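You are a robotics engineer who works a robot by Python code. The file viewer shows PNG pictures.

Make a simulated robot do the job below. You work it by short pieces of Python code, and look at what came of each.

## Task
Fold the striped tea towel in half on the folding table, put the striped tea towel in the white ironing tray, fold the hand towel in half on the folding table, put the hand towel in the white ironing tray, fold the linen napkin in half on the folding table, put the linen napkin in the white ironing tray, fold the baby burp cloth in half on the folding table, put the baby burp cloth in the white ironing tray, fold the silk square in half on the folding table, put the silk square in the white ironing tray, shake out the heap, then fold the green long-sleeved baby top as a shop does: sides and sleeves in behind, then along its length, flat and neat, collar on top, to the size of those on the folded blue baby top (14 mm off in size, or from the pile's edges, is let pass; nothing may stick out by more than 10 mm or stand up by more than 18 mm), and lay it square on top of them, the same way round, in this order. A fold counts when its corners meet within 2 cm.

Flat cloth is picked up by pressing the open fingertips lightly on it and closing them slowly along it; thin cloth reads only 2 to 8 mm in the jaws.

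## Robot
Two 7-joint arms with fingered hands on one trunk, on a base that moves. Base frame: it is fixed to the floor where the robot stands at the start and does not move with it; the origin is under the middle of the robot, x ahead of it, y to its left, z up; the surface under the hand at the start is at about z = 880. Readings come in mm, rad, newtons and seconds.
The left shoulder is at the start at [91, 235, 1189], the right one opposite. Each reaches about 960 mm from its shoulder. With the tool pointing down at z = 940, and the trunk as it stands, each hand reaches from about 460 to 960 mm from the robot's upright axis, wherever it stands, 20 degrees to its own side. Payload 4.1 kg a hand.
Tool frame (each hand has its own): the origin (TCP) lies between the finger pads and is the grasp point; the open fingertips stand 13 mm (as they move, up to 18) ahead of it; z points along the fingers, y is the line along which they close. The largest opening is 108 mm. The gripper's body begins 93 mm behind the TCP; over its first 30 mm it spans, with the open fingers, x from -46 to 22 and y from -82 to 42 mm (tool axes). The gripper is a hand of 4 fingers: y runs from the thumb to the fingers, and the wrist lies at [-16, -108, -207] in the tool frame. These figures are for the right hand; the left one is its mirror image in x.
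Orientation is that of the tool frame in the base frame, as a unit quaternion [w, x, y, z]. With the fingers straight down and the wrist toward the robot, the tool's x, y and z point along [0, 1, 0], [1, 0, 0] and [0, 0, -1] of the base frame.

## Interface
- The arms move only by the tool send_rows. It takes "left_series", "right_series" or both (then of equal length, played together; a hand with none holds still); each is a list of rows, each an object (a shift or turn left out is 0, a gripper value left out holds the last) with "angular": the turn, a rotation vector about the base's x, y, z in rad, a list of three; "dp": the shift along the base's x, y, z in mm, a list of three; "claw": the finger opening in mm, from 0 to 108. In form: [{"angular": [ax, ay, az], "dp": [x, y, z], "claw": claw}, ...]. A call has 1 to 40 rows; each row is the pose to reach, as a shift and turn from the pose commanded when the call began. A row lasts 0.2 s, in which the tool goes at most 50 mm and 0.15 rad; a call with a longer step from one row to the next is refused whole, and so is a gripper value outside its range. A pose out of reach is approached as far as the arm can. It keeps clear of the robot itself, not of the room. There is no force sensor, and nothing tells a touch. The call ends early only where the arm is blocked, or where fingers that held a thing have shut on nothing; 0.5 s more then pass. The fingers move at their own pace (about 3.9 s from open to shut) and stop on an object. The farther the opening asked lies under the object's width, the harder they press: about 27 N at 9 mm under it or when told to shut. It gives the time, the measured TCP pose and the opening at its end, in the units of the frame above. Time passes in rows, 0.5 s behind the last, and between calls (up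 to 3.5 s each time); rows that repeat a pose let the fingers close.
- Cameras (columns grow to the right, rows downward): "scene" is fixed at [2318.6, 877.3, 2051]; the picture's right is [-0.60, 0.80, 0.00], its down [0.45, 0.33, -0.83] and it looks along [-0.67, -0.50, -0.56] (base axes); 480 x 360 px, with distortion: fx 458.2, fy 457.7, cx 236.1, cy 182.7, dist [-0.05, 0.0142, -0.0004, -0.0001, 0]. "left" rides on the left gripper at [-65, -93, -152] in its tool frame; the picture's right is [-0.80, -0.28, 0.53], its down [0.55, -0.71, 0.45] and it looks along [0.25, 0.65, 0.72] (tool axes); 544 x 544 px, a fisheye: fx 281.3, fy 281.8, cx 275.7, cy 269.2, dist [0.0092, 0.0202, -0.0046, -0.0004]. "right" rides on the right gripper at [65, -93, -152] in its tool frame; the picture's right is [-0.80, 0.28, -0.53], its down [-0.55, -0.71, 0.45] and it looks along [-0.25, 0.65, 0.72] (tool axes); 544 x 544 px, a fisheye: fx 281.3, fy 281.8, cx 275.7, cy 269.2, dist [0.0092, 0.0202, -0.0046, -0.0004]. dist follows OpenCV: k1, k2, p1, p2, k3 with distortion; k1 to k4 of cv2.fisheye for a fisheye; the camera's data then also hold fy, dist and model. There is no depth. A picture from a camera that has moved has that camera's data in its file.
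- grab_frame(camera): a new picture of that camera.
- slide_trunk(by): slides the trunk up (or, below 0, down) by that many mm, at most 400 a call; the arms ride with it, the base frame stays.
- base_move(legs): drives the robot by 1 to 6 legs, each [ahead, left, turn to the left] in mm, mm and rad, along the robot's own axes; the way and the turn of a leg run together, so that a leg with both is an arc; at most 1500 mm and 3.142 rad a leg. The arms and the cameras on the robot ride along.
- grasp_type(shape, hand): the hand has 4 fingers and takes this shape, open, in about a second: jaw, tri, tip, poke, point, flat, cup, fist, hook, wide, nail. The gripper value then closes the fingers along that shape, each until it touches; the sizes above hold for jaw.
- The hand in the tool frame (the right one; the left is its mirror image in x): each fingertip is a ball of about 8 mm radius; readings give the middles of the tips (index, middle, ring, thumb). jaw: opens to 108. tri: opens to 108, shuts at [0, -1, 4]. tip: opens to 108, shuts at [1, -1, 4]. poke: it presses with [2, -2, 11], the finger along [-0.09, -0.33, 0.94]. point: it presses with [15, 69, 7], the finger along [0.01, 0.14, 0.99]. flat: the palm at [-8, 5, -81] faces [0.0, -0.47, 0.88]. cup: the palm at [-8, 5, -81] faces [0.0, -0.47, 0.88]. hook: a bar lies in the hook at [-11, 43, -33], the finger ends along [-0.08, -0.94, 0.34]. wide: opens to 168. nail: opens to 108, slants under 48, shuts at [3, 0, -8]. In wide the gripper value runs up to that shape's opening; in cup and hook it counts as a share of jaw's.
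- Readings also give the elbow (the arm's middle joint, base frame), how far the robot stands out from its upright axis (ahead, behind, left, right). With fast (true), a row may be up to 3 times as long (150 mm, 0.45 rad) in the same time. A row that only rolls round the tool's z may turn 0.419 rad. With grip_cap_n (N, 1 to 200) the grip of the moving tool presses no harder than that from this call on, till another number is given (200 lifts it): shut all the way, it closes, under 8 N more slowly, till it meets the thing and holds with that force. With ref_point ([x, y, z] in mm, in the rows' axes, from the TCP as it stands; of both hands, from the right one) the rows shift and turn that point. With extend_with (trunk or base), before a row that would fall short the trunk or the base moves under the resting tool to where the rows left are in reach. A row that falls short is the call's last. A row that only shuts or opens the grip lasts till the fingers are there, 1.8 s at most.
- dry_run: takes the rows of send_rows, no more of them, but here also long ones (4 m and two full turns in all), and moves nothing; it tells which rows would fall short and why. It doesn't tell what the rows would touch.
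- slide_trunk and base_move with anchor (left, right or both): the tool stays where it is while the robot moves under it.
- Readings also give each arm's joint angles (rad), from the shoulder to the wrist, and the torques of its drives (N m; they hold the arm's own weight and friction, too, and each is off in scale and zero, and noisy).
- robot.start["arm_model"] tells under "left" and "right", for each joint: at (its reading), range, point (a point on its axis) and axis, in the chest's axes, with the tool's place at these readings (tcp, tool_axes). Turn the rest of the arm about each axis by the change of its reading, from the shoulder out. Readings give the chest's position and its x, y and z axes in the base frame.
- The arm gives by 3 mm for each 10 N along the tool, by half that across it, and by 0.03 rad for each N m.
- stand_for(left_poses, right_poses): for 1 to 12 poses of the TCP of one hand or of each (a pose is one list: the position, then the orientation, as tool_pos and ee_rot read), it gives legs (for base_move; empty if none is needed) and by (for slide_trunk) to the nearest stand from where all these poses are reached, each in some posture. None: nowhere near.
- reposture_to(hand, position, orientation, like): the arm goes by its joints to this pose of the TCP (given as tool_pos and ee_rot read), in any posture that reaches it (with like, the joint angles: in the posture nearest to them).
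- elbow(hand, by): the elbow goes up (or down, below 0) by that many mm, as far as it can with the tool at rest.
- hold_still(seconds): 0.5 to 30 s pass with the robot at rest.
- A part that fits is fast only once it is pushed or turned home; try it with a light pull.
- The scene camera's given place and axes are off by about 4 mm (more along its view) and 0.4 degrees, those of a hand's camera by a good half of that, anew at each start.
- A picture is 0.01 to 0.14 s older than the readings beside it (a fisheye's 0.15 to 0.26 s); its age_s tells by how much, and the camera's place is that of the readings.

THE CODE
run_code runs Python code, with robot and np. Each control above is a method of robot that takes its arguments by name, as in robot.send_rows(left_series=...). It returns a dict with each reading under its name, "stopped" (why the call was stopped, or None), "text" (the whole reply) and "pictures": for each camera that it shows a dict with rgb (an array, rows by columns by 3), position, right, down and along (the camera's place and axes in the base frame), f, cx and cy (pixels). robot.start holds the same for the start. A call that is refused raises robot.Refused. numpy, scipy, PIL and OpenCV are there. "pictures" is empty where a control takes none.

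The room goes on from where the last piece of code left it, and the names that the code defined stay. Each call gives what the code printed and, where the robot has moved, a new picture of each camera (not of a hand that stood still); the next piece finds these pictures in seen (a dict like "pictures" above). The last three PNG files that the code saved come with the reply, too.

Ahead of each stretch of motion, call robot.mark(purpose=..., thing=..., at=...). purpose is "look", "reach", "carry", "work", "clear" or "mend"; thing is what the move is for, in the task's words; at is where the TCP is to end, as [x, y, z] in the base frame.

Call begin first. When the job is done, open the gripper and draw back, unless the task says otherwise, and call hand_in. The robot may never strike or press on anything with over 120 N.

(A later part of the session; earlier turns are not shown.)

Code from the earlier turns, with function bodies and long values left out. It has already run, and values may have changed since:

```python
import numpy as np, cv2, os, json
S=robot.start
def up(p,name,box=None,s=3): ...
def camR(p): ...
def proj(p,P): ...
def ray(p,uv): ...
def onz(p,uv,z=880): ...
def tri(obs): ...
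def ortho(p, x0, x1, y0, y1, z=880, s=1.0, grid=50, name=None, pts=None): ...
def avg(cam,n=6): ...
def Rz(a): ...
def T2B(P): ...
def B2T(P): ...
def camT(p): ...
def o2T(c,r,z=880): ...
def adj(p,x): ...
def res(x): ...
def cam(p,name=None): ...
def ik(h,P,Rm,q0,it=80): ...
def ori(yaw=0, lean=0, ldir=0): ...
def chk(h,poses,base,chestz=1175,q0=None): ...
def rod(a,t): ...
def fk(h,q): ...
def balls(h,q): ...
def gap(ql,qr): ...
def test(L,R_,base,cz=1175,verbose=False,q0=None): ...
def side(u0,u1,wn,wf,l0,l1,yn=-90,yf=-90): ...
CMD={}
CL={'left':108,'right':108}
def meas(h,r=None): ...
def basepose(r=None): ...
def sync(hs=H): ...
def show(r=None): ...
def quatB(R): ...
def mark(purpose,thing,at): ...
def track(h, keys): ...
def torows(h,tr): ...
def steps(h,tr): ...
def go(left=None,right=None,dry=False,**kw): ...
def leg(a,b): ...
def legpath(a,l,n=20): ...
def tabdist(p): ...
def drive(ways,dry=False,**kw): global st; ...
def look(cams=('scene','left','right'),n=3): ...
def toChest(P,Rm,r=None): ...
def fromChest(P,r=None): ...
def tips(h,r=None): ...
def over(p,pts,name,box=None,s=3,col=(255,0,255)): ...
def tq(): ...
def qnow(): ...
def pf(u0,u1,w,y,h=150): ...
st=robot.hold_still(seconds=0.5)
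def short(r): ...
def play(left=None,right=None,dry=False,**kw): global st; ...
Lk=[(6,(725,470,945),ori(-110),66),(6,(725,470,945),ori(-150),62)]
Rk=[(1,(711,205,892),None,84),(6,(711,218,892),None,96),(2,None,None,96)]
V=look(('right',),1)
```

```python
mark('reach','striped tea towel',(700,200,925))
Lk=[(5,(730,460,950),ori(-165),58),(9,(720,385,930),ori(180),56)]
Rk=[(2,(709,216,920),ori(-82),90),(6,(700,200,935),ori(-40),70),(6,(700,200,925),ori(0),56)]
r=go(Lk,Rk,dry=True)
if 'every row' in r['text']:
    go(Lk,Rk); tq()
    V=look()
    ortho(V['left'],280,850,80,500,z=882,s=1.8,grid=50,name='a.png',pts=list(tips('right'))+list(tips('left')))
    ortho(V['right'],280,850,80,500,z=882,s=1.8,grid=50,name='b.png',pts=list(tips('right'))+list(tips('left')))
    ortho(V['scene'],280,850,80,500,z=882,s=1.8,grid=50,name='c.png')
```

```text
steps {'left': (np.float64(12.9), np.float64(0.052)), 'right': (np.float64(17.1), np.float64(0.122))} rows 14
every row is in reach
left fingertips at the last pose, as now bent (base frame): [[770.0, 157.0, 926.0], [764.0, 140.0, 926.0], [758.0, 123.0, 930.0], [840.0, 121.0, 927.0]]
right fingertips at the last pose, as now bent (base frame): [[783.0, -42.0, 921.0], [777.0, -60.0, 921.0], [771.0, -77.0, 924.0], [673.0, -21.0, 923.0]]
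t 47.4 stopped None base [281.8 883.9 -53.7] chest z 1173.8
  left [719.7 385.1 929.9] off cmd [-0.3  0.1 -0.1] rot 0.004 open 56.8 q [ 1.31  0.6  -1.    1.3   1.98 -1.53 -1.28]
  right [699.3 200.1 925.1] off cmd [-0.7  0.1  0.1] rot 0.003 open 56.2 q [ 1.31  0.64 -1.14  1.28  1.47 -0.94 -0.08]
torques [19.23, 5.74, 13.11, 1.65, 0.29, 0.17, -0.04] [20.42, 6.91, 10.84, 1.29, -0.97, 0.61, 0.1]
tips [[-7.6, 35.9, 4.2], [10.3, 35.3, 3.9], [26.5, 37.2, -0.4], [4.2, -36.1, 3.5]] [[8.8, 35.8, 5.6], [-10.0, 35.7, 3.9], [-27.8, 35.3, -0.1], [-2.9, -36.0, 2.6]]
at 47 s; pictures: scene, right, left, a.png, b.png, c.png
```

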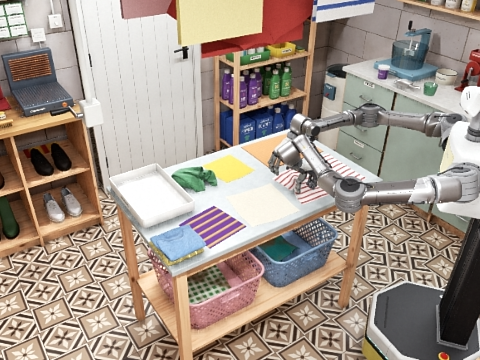

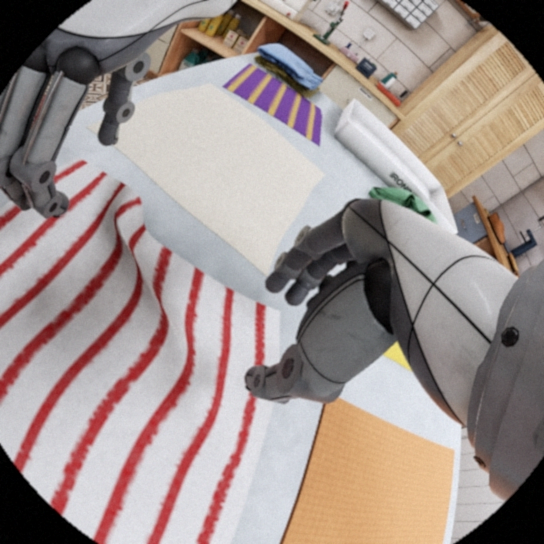

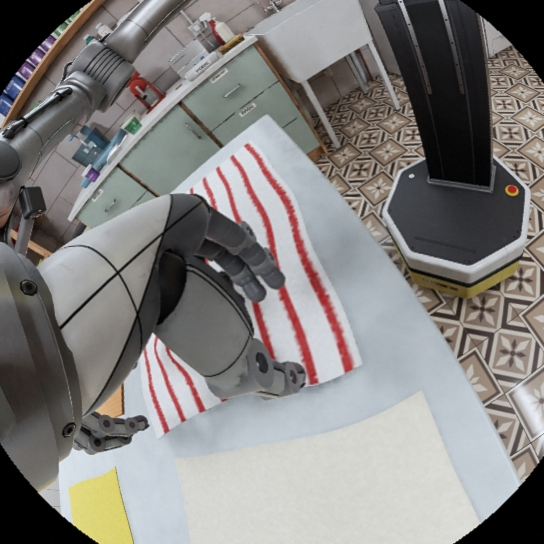

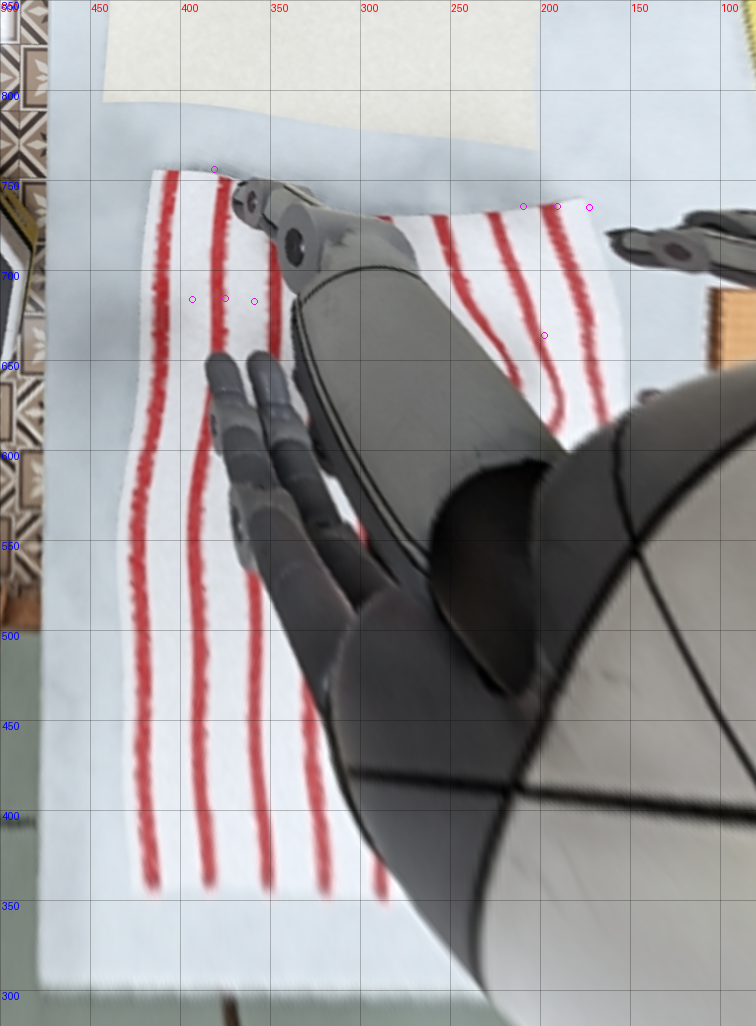

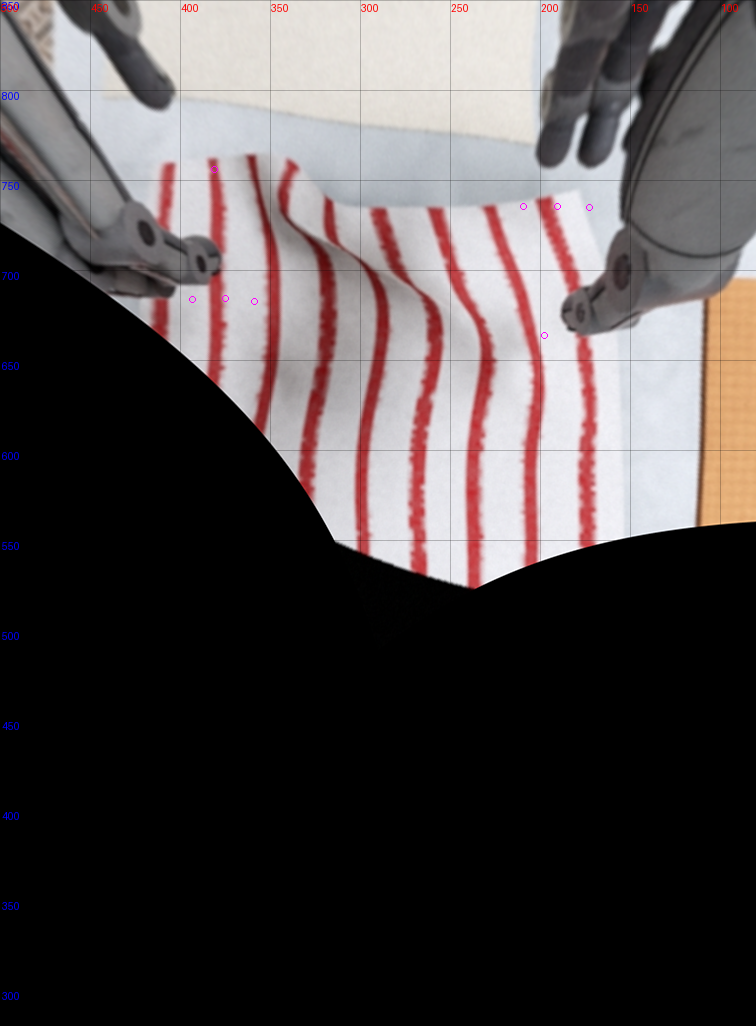

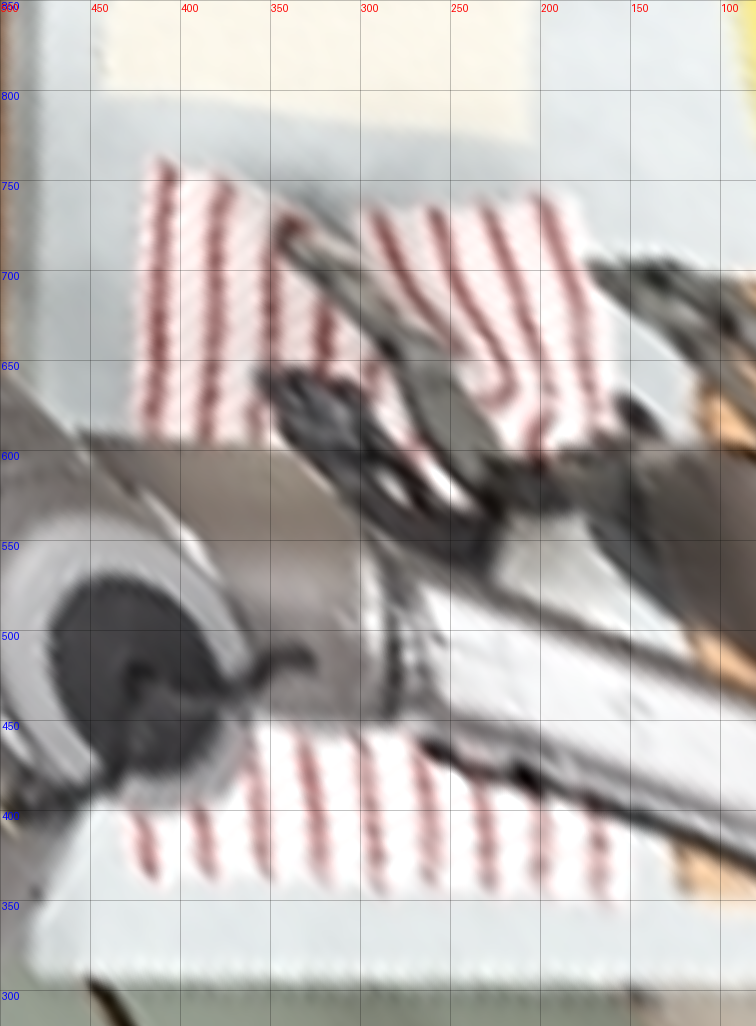

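```python
mark('work','striped tea towel',(712,391,891))
Lk=[(3,(712,391,900),ori(180,1.0,0),56),(2,(712,391,890.5),None,56),(1,None,None,56),(1,None,None,0),(2,None,None,0)]
Rk=[(3,(695,198,900),ori(10,1.6,190),56),(2,(695,198,890.5),None,56),(1,None,None,56),(1,None,None,0),(2,None,None,0)]
go(Lk,Rk); tq()
V=look(('left','right'),1)
up(V['left'],'a.png',(140,210,400,490),3); up(V['right'],'b.png',(0,100,400,460),2.5)
```

```text
t 52.2 stopped None base [281.8 884.  -53.7] chest z 1173.4
  left [709.8 391.3 894.1] off cmd [-2.2  0.3  3.6] rot 0.006 open 0.0 q [ 1.25  0.58 -1.01  1.31  1.96 -1.5  -1.3 ]
  right [693.7 197.4 894.3] off cmd [-1.3 -0.6  3.8] rot 0.006 open 0.0 q [ 1.28  0.6  -1.11  1.16  1.63 -0.95 -0.42]
torques [16.18, 5.51, 9.06, -0.21, -0.96, 0.0, -0.09] [17.29, 5.78, 7.75, 1.55, -0.26, 0.28, 0.03]
tips [[-8.9, 1.6, 3.5], [11.4, 1.2, 4.7], [26.6, 1.2, -0.1], [0.1, -12.2, 4.1]] [[8.4, 1.2, 3.8], [-7.2, 2.0, 3.9], [-27.4, 2.5, 1.4], [0.5, -13.9, 2.5]]
at 52 s; pictures: scene, right, left, a.png, b.png
```

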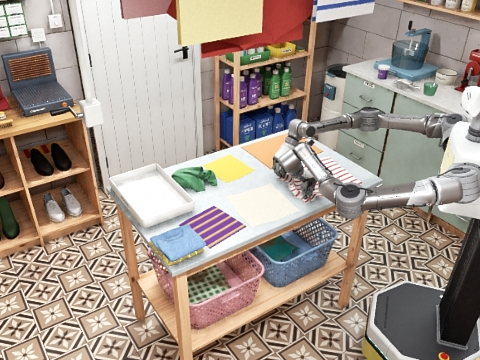

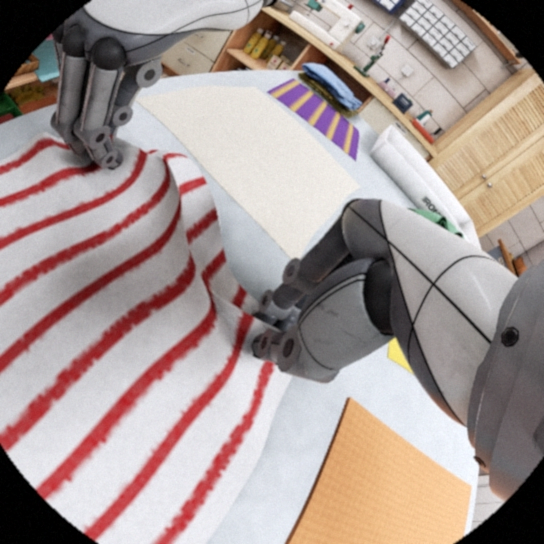

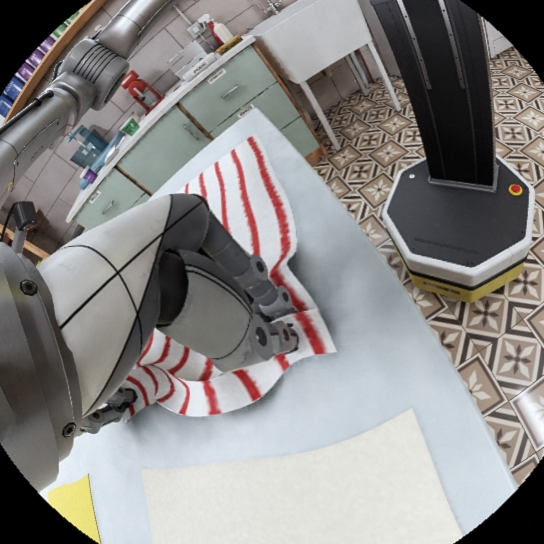

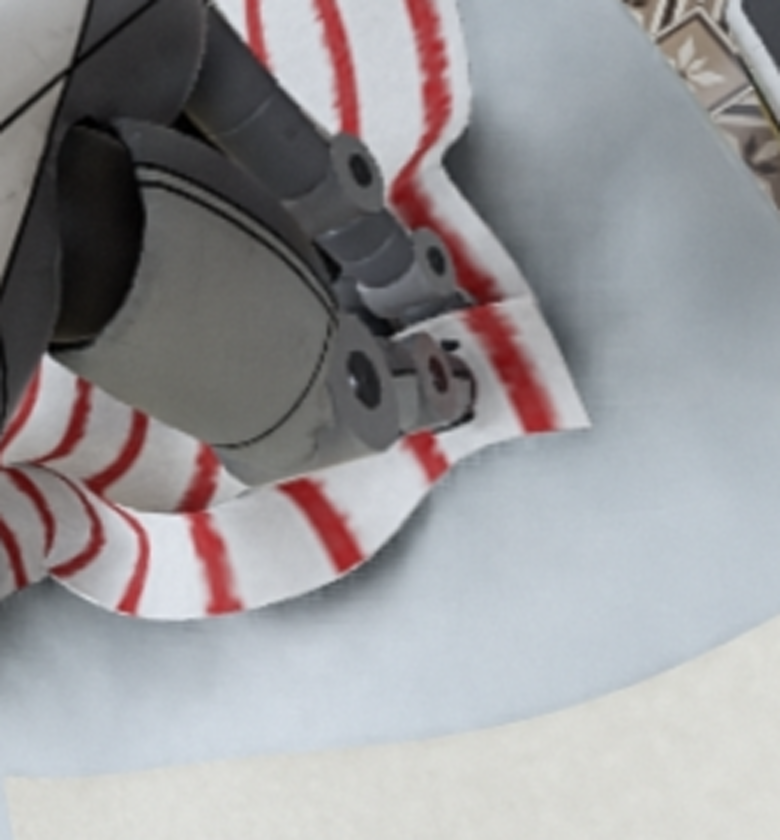

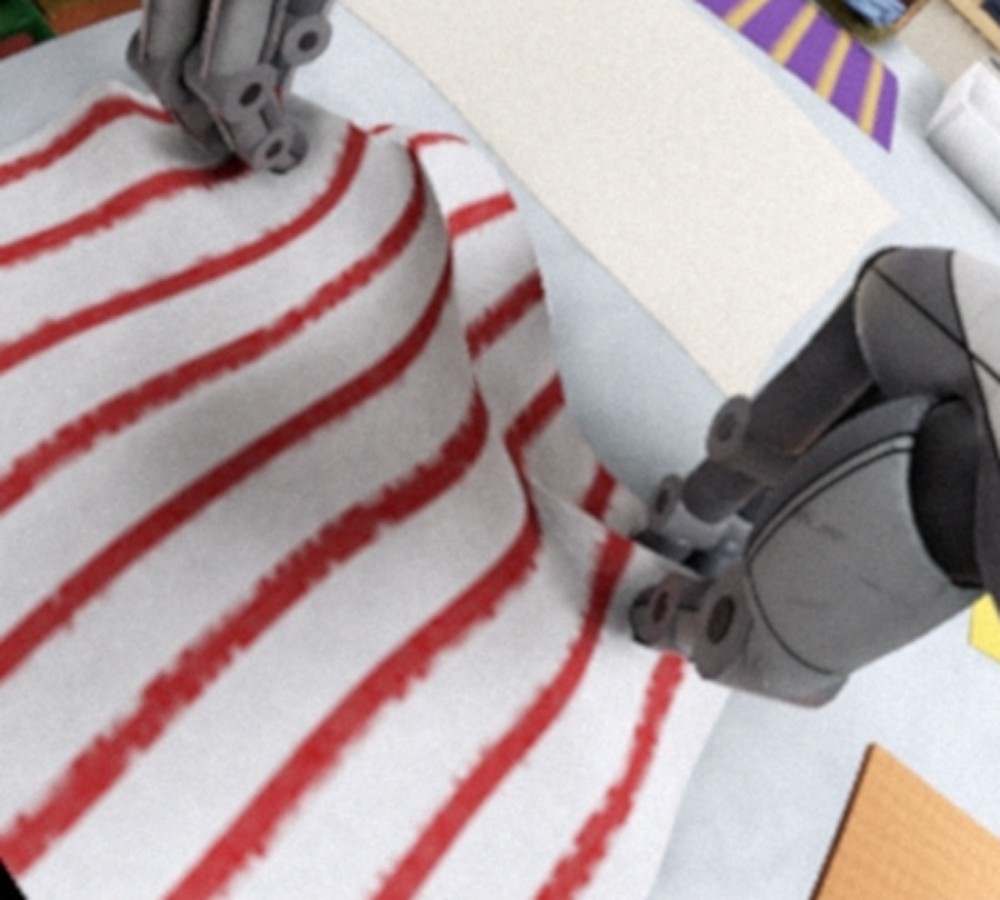

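```python
mark('work','striped tea towel',(660,403,985))
Lk=[(3,(706,394,915),ori(180),0),(6,(655,403,985),None,0)]
Rk=[(3,(696,193,915),ori(5),0),(6,(655,186,985),ori(0),0)]
go(Lk,Rk); tq()
V=look()
up(V['left'],'a.png',None,2); up(V['right'],'b.png',None,2); up(V['scene'],'c.png',(240,110,400,230),6)
```

```text
t 54.5 stopped None base [281.8 884.  -53.7] chest z 1174.4
  left [653.7 402.5 985.3] off cmd [-1.3 -0.5  0.3] rot 0.009 open 0.0 q [ 1.35  0.64 -0.98  1.54  2.02 -1.48 -1.05]
  right [653.7 186.1 985.4] off cmd [-1.3  0.1  0.4] rot 0.007 open 0.0 q [ 1.35  0.79 -1.11  1.41  1.56 -1.   -0.08]
torques [17.89, 5.21, 13.25, 0.33, 0.57, -0.34, 0.15] [20.35, 7.32, 12.2, -0.66, -1.62, 0.42, -0.1]
tips [[-8.7, 1.9, 3.7], [11.4, 1.2, 4.7], [26.6, 1.2, -0.1], [-0.6, -11.0, 3.9]] [[10.1, 1.1, 3.9], [-14.4, -0.4, 3.6], [-27.7, 0.7, 1.3], [0.5, -13.9, 2.5]]
at 55 s; pictures: scene, right, left, a.png, b.png, c.png
```

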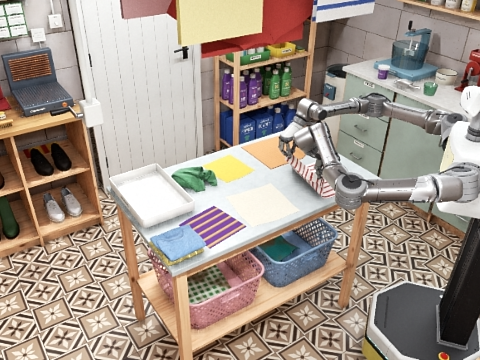

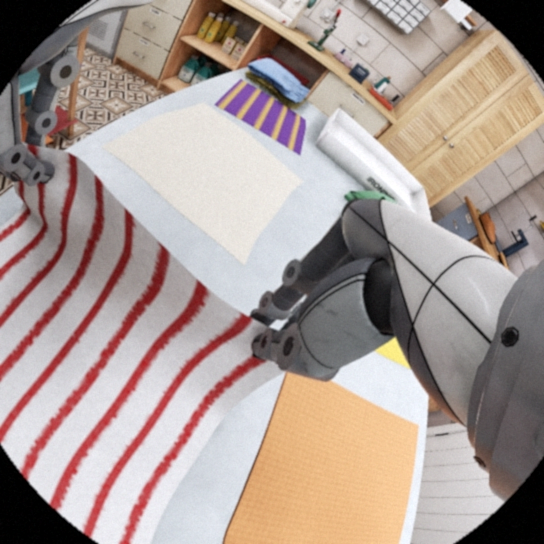

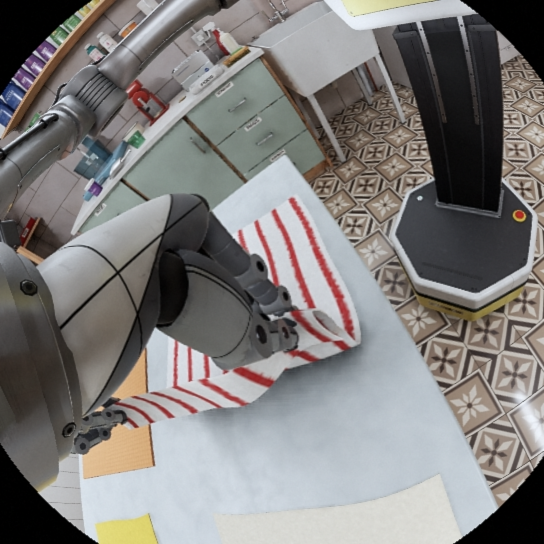

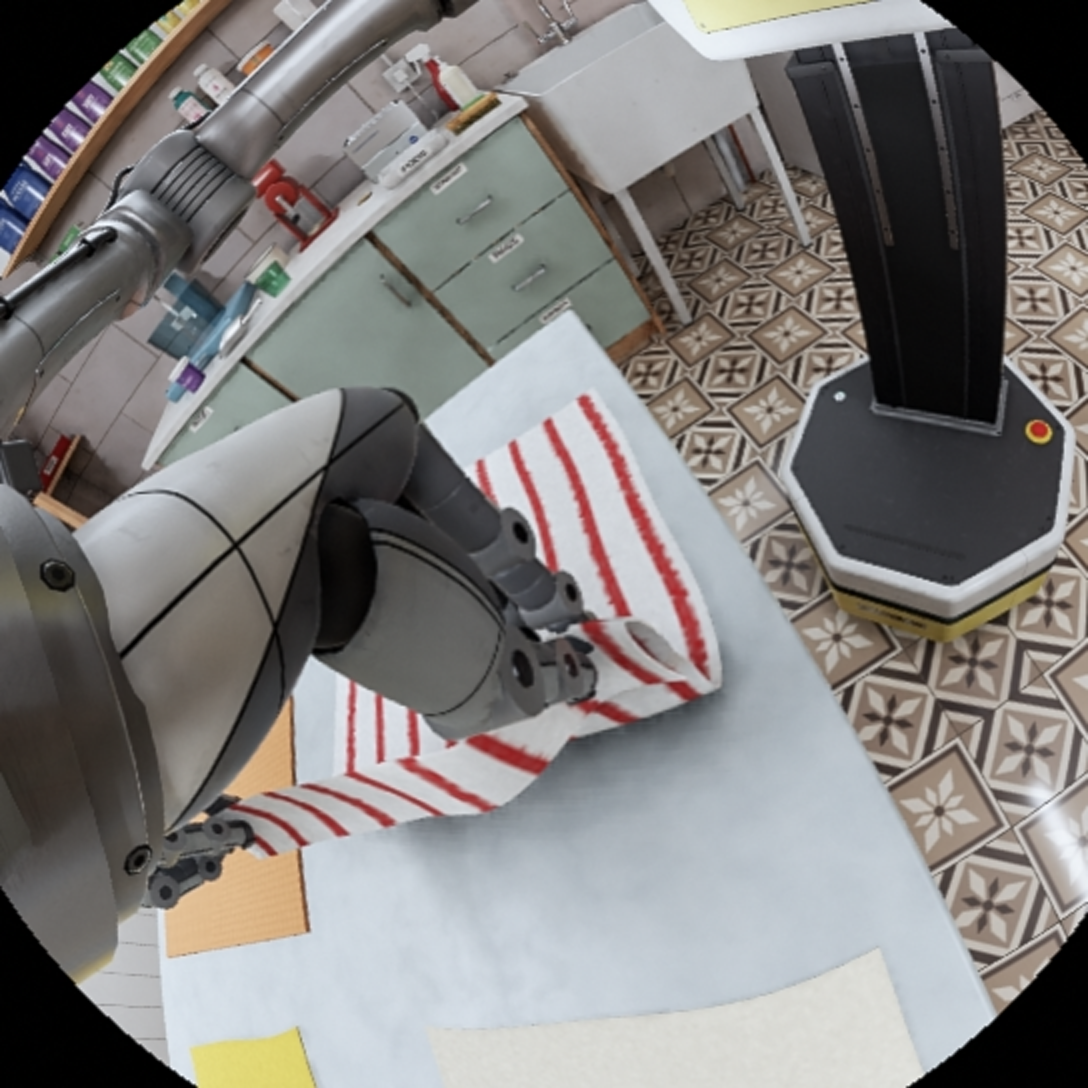

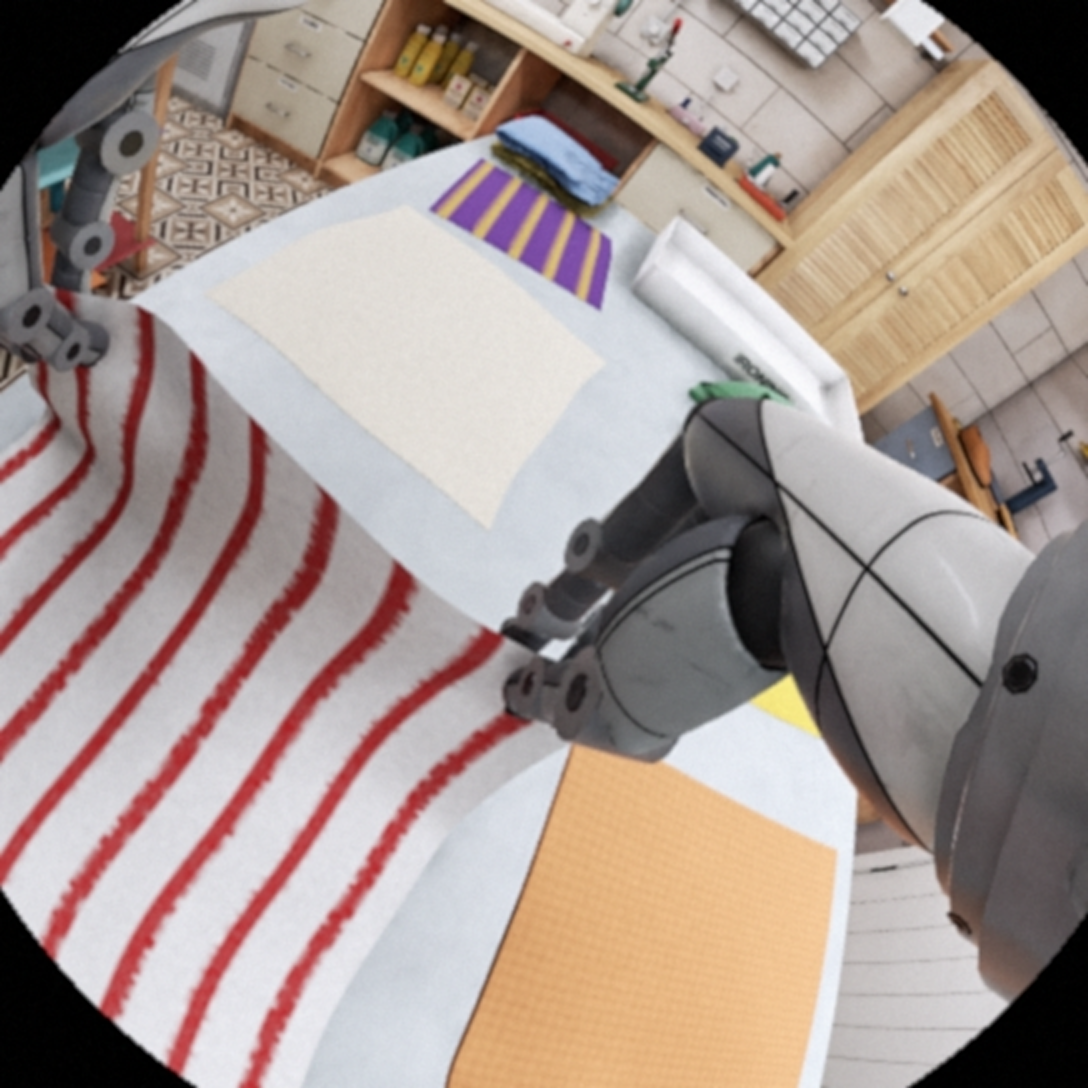

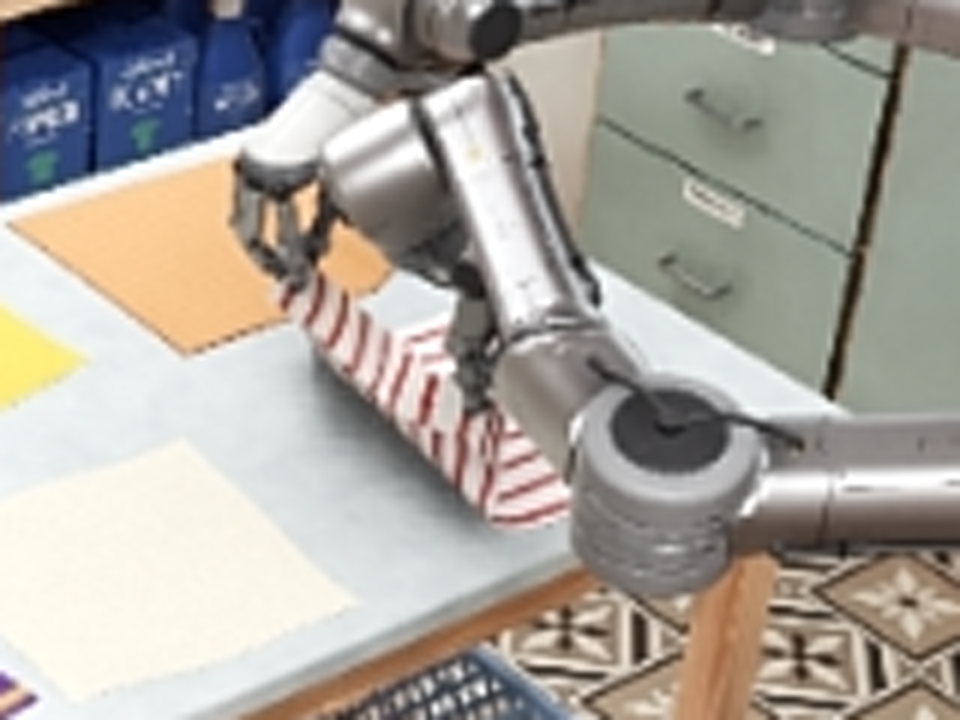

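```python
ortho(V['left'],280,700,80,500,z=882,s=2,grid=20,name='a.png')
ortho(V['right'],280,700,80,500,z=882,s=2,grid=20,name='b.png')
ortho(V['scene'],280,700,80,500,z=882,s=2,grid=20,name='c.png')
```

```text
at 55 s; pictures: a.png, b.png, c.png
```

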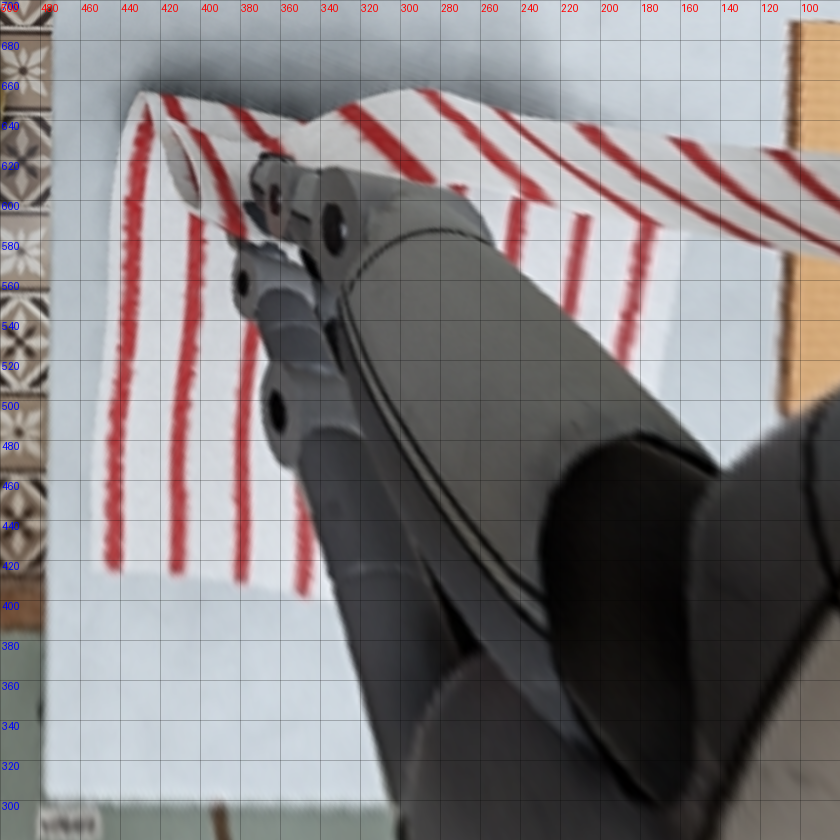

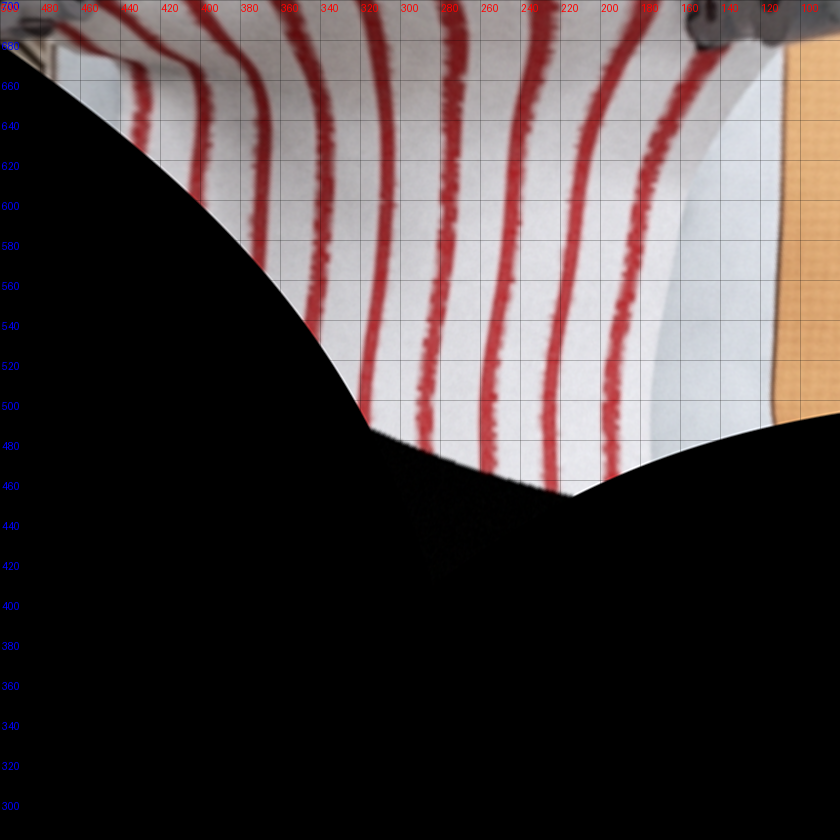

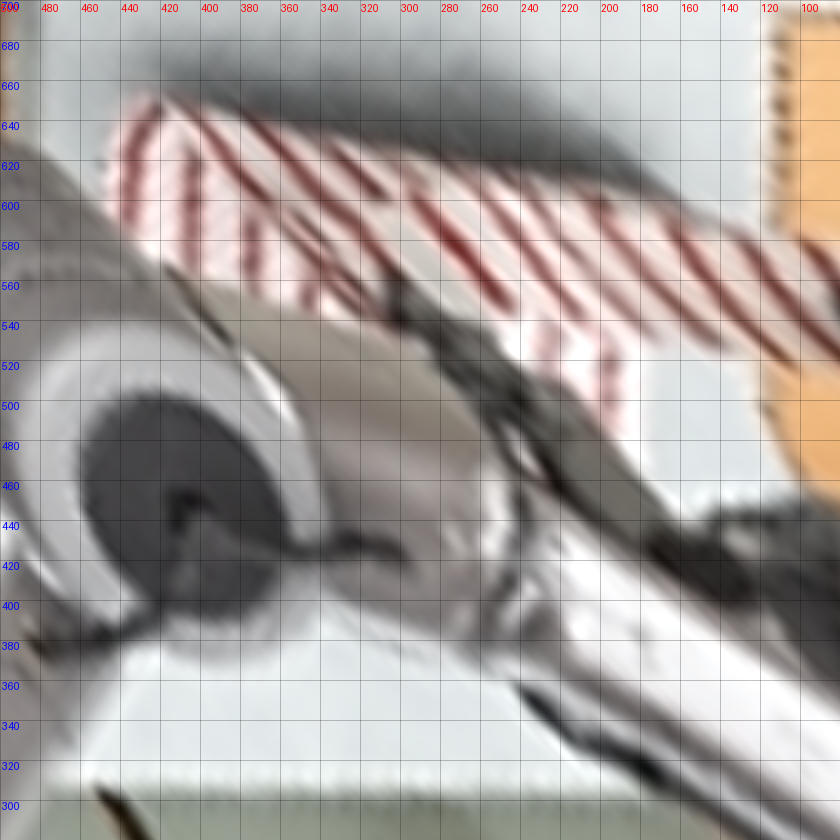

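```python
mark('work','striped tea towel',(505,421,970))
Lk=[(4,(600,411,1016),ori(176),0),(6,(505,421,970),ori(174),0)]
Rk=[(5,(568,192,1016),ori(-4),0),(5,(476,200,970),ori(-6),0)]
go(Lk,Rk); tq()
V=look()
ortho(V['left'],280,700,80,500,z=882,s=2,grid=20,name='a.png')
ortho(V['right'],280,700,80,500,z=882,s=2,grid=20,name='b.png')
ortho(V['scene'],280,700,80,500,z=882,s=2,grid=20,name='c.png')
```

```text
t 57.5 stopped None base [281.8 883.9 -53.7] chest z 1174.5
  left [503.5 420.  970.3] off cmd [-1.5 -1.   0.3] rot 0.003 open 0.0 q [ 1.37  0.5  -1.06  1.76  1.94 -1.31 -0.83]
  right [475.5 201.8 970. ] off cmd [-0.5  1.8  0. ] rot 0.006 open 0.0 q [ 1.14  1.24 -1.09  1.93  1.49 -0.89  0.12]
torques [16.34, 4.29, 12.93, 1.85, 0.71, -0.33, 0.34] [14.55, 10.54, 13.08, -2.72, -2.03, 0.23, -0.13]
tips [[-8.7, 1.9, 3.7], [11.4, 1.2, 4.7], [26.6, 1.2, -0.1], [-0.6, -11.0, 3.9]] [[9.1, 2.1, 4.0], [-13.9, 0.6, 4.3], [-27.7, 0.7, 1.3], [0.4, -12.9, 4.4]]
at 58 s; pictures: scene, right, left, a.png, b.png, c.png
```

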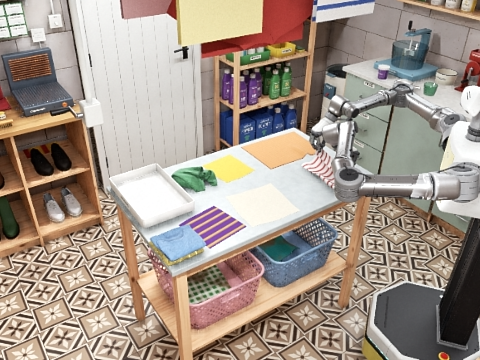

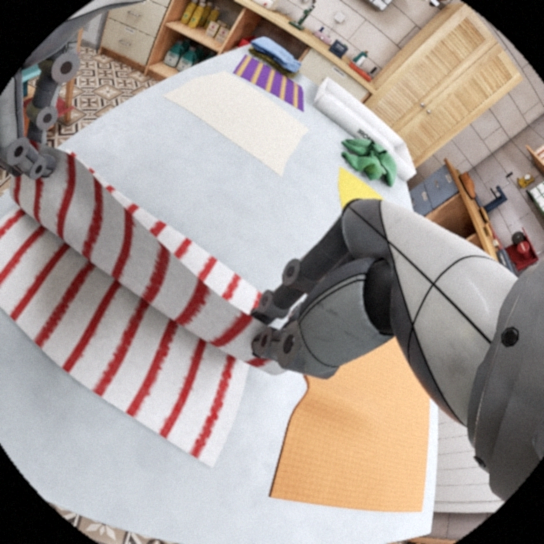

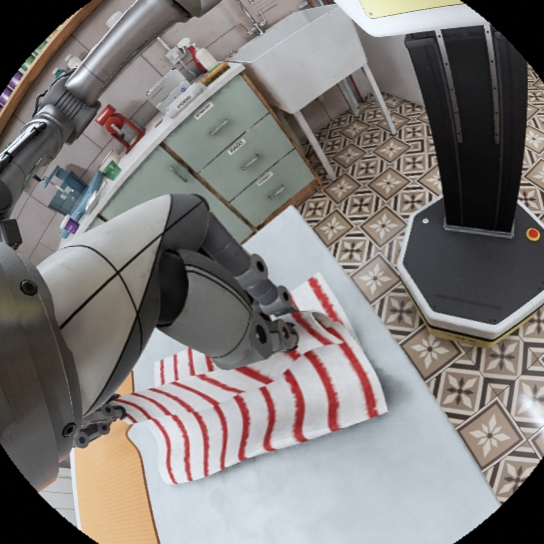

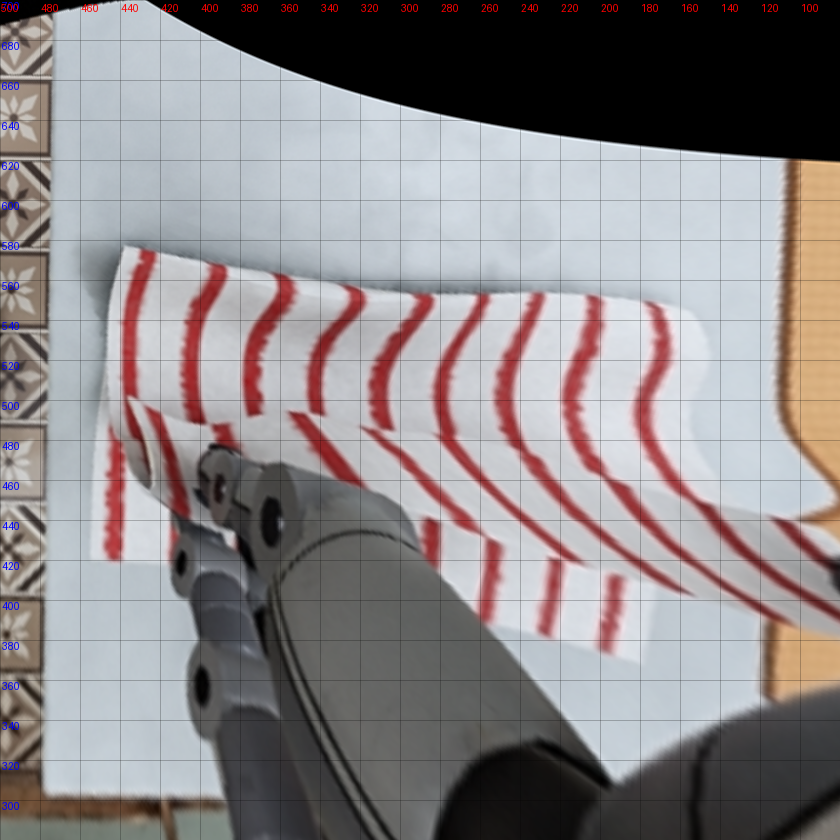

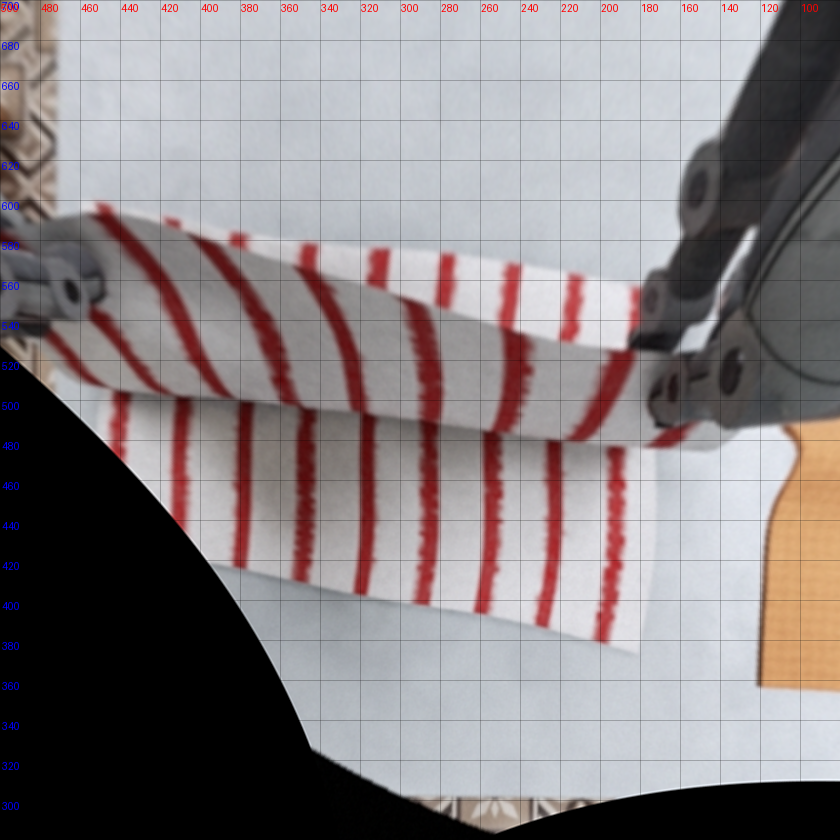

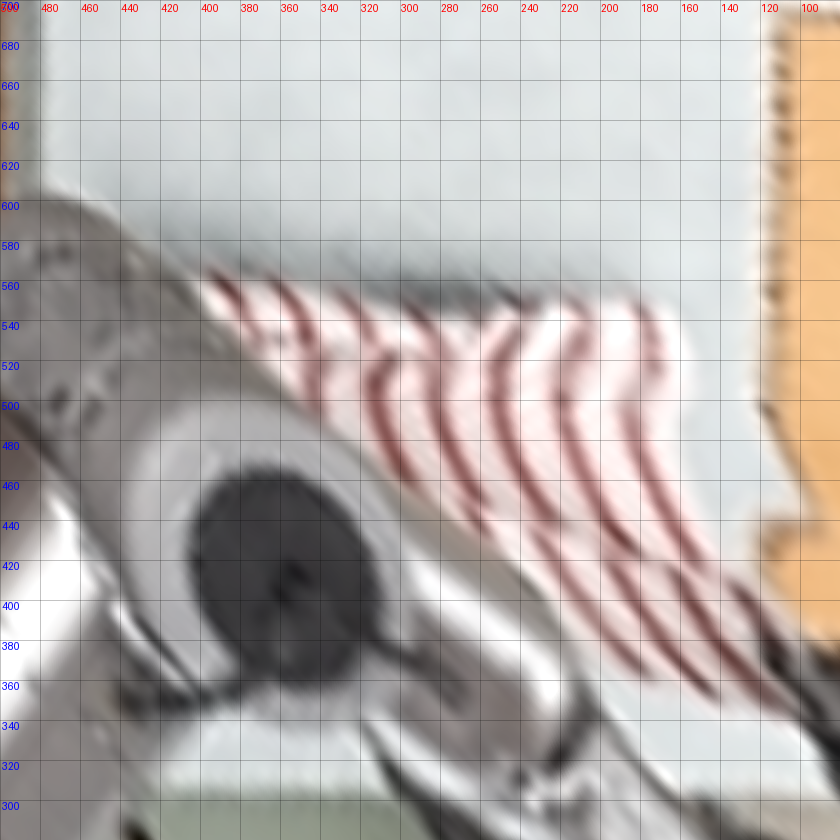

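```python
mark('mend','striped tea towel',(550,422,935))
Lk=[(4,(562,418,1034),None,0),(4,(618,414,1002),None,0),(7,(549,422,935),None,0)]
Rk=[(4,(535,198,1036),None,0),(4,(577,194,1028),None,0),(7,(483,203,935),None,0)]
go(Lk,Rk); tq()
V=look()
ortho(V['left'],280,700,80,500,z=882,s=2,grid=20,name='a.png')
ortho(V['right'],280,700,80,500,z=882,s=2,grid=20,name='b.png')
up(V['left'],'c.png',(60,220,460,540),2.5)
```

```text
t 61.2 stopped None base [281.8 883.9 -53.7] chest z 1173.4
  left [545.9 419.4 935.8] off cmd [-3.1 -2.6  0.8] rot 0.003 open 0.0 q [ 1.3   0.53 -1.06  1.72  1.92 -1.35 -0.94]
  right [482.9 205.7 935.4] off cmd [-0.1  2.7  0.4] rot 0.007 open 0.0 q [ 1.09  1.2  -1.1   1.92  1.41 -0.86  0.15]
torques [15.5, 6.39, 11.28, 1.8, 1.2, -1.48, 0.53] [15.44, 12.1, 12.58, -6.18, -3.15, -0.26, -0.4]
tips [[-8.7, 1.9, 3.7], [11.1, 4.7, 6.1], [26.5, 2.6, 1.0], [-0.6, -11.0, 3.9]] [[9.6, 3.2, 4.4], [-13.9, 0.6, 4.3], [-27.3, -0.4, -0.5], [0.4, -12.9, 4.4]]
at 62 s; pictures: scene, right, left, a.png, b.png, c.png
```

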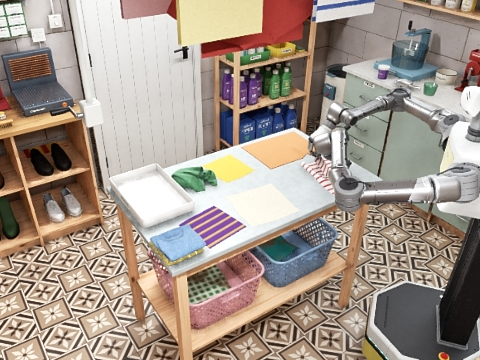

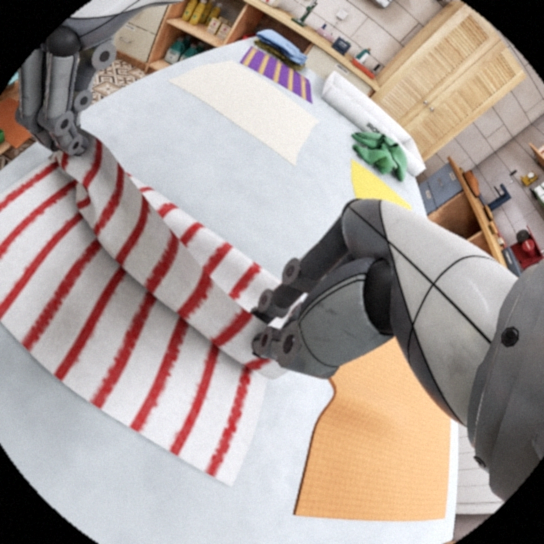

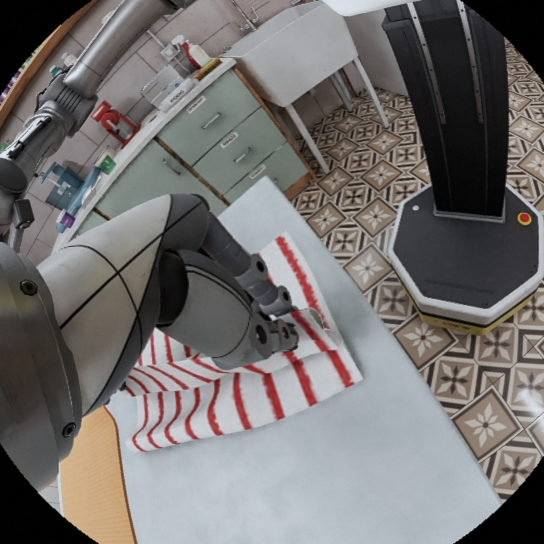

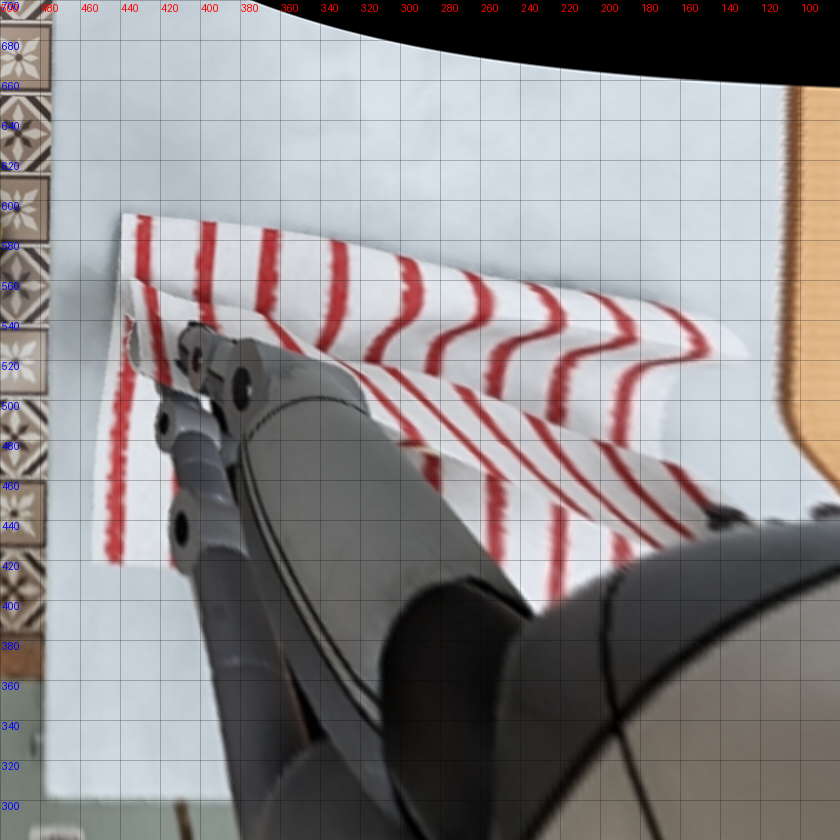

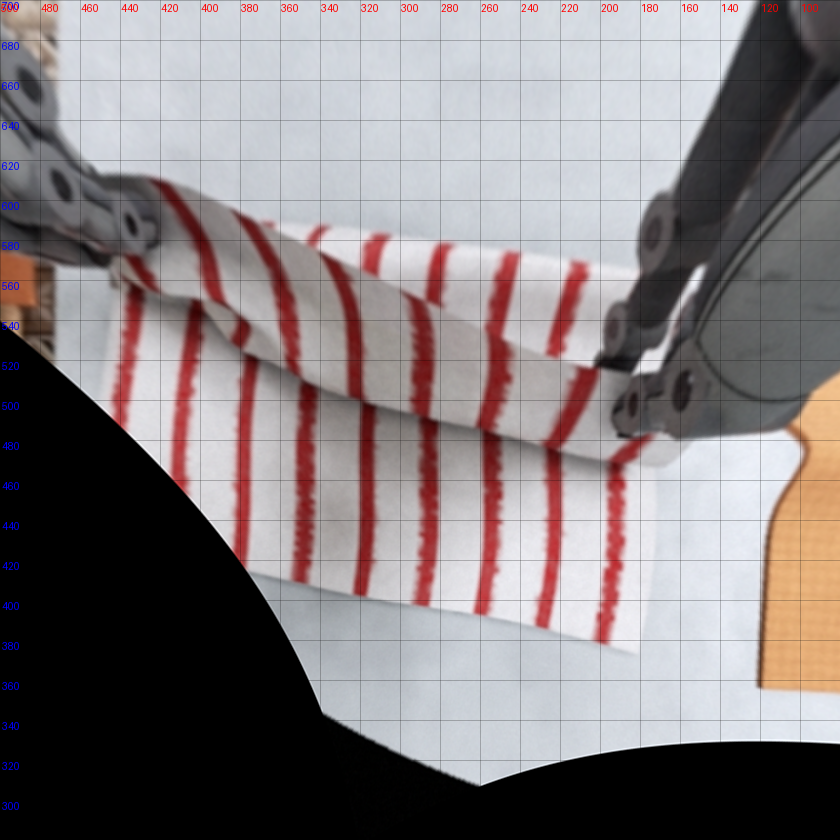

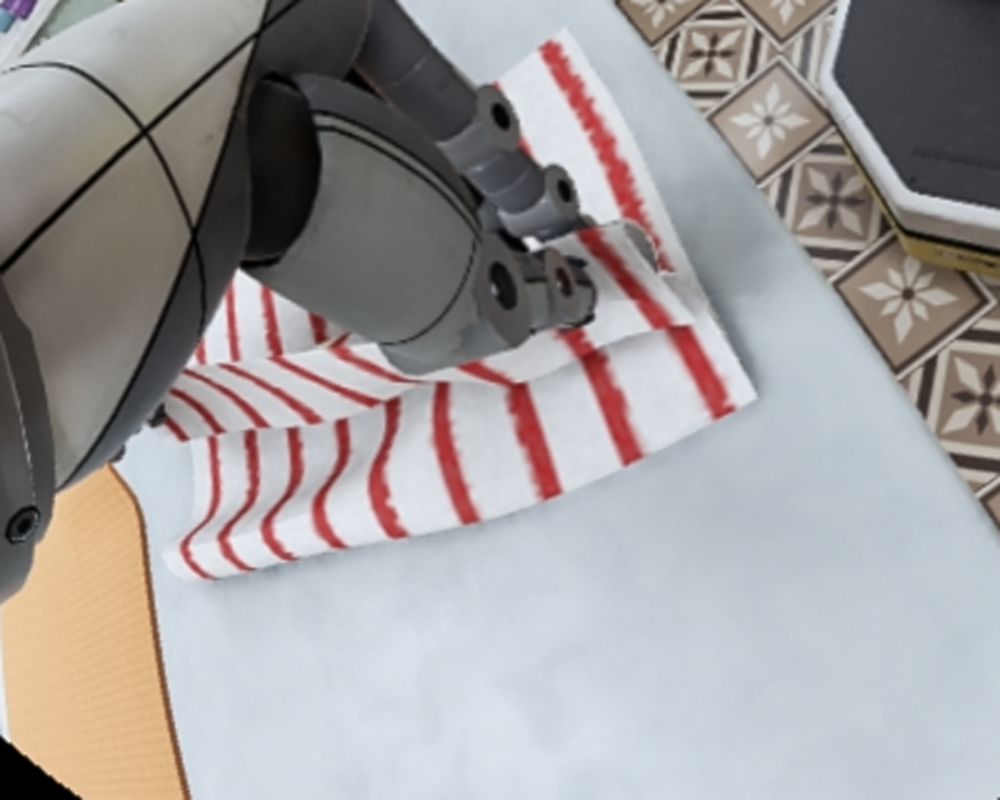

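```python
mark('mend','striped tea towel',(578,414,1078))
Lk=[(3,(552,416,985),None,0),(6,(578,414,1078),None,0)]
Rk=[(3,(505,205,985),None,0),(6,(543,203,1078),None,0)]
go(Lk,Rk); tq()
V=look()
ortho(V['left'],280,700,80,500,z=882,s=2,grid=20,name='a.png')
up(V['right'],'b.png',(0,120,400,540),2.3)
up(V['left'],'c.png',(60,170,460,490),2.5)
```

```text
t 63.8 stopped None base [281.8 884.  -53.7] chest z 1174.2
  left [ 577.1  413.6 1077.6] off cmd [-0.9 -0.4 -0.4] rot 0.002 open 0.0 q [ 1.49  0.6  -0.93  1.62  2.13 -1.52 -0.91]
  right [ 542.3  202.7 1078.2] off cmd [-0.7 -0.3  0.2] rot 0.005 open 0.0 q [ 1.36  1.12 -1.03  1.78  1.6  -1.09  0.15]
torques [18.41, 5.23, 12.93, -1.55, 0.23, -0.06, 0.17] [16.07, 7.83, 12.66, -2.76, -1.5, 0.36, -0.05]
tips [[-8.7, 1.9, 3.7], [11.3, 2.4, 5.4], [26.9, 1.0, 1.3], [-0.6, -11.0, 3.9]] [[9.6, 3.2, 4.4], [-13.9, 0.6, 4.3], [-27.7, 0.9, 0.7], [0.4, -12.9, 4.4]]
at 64 s; pictures: scene, right, left, a.png, b.png, c.png
```

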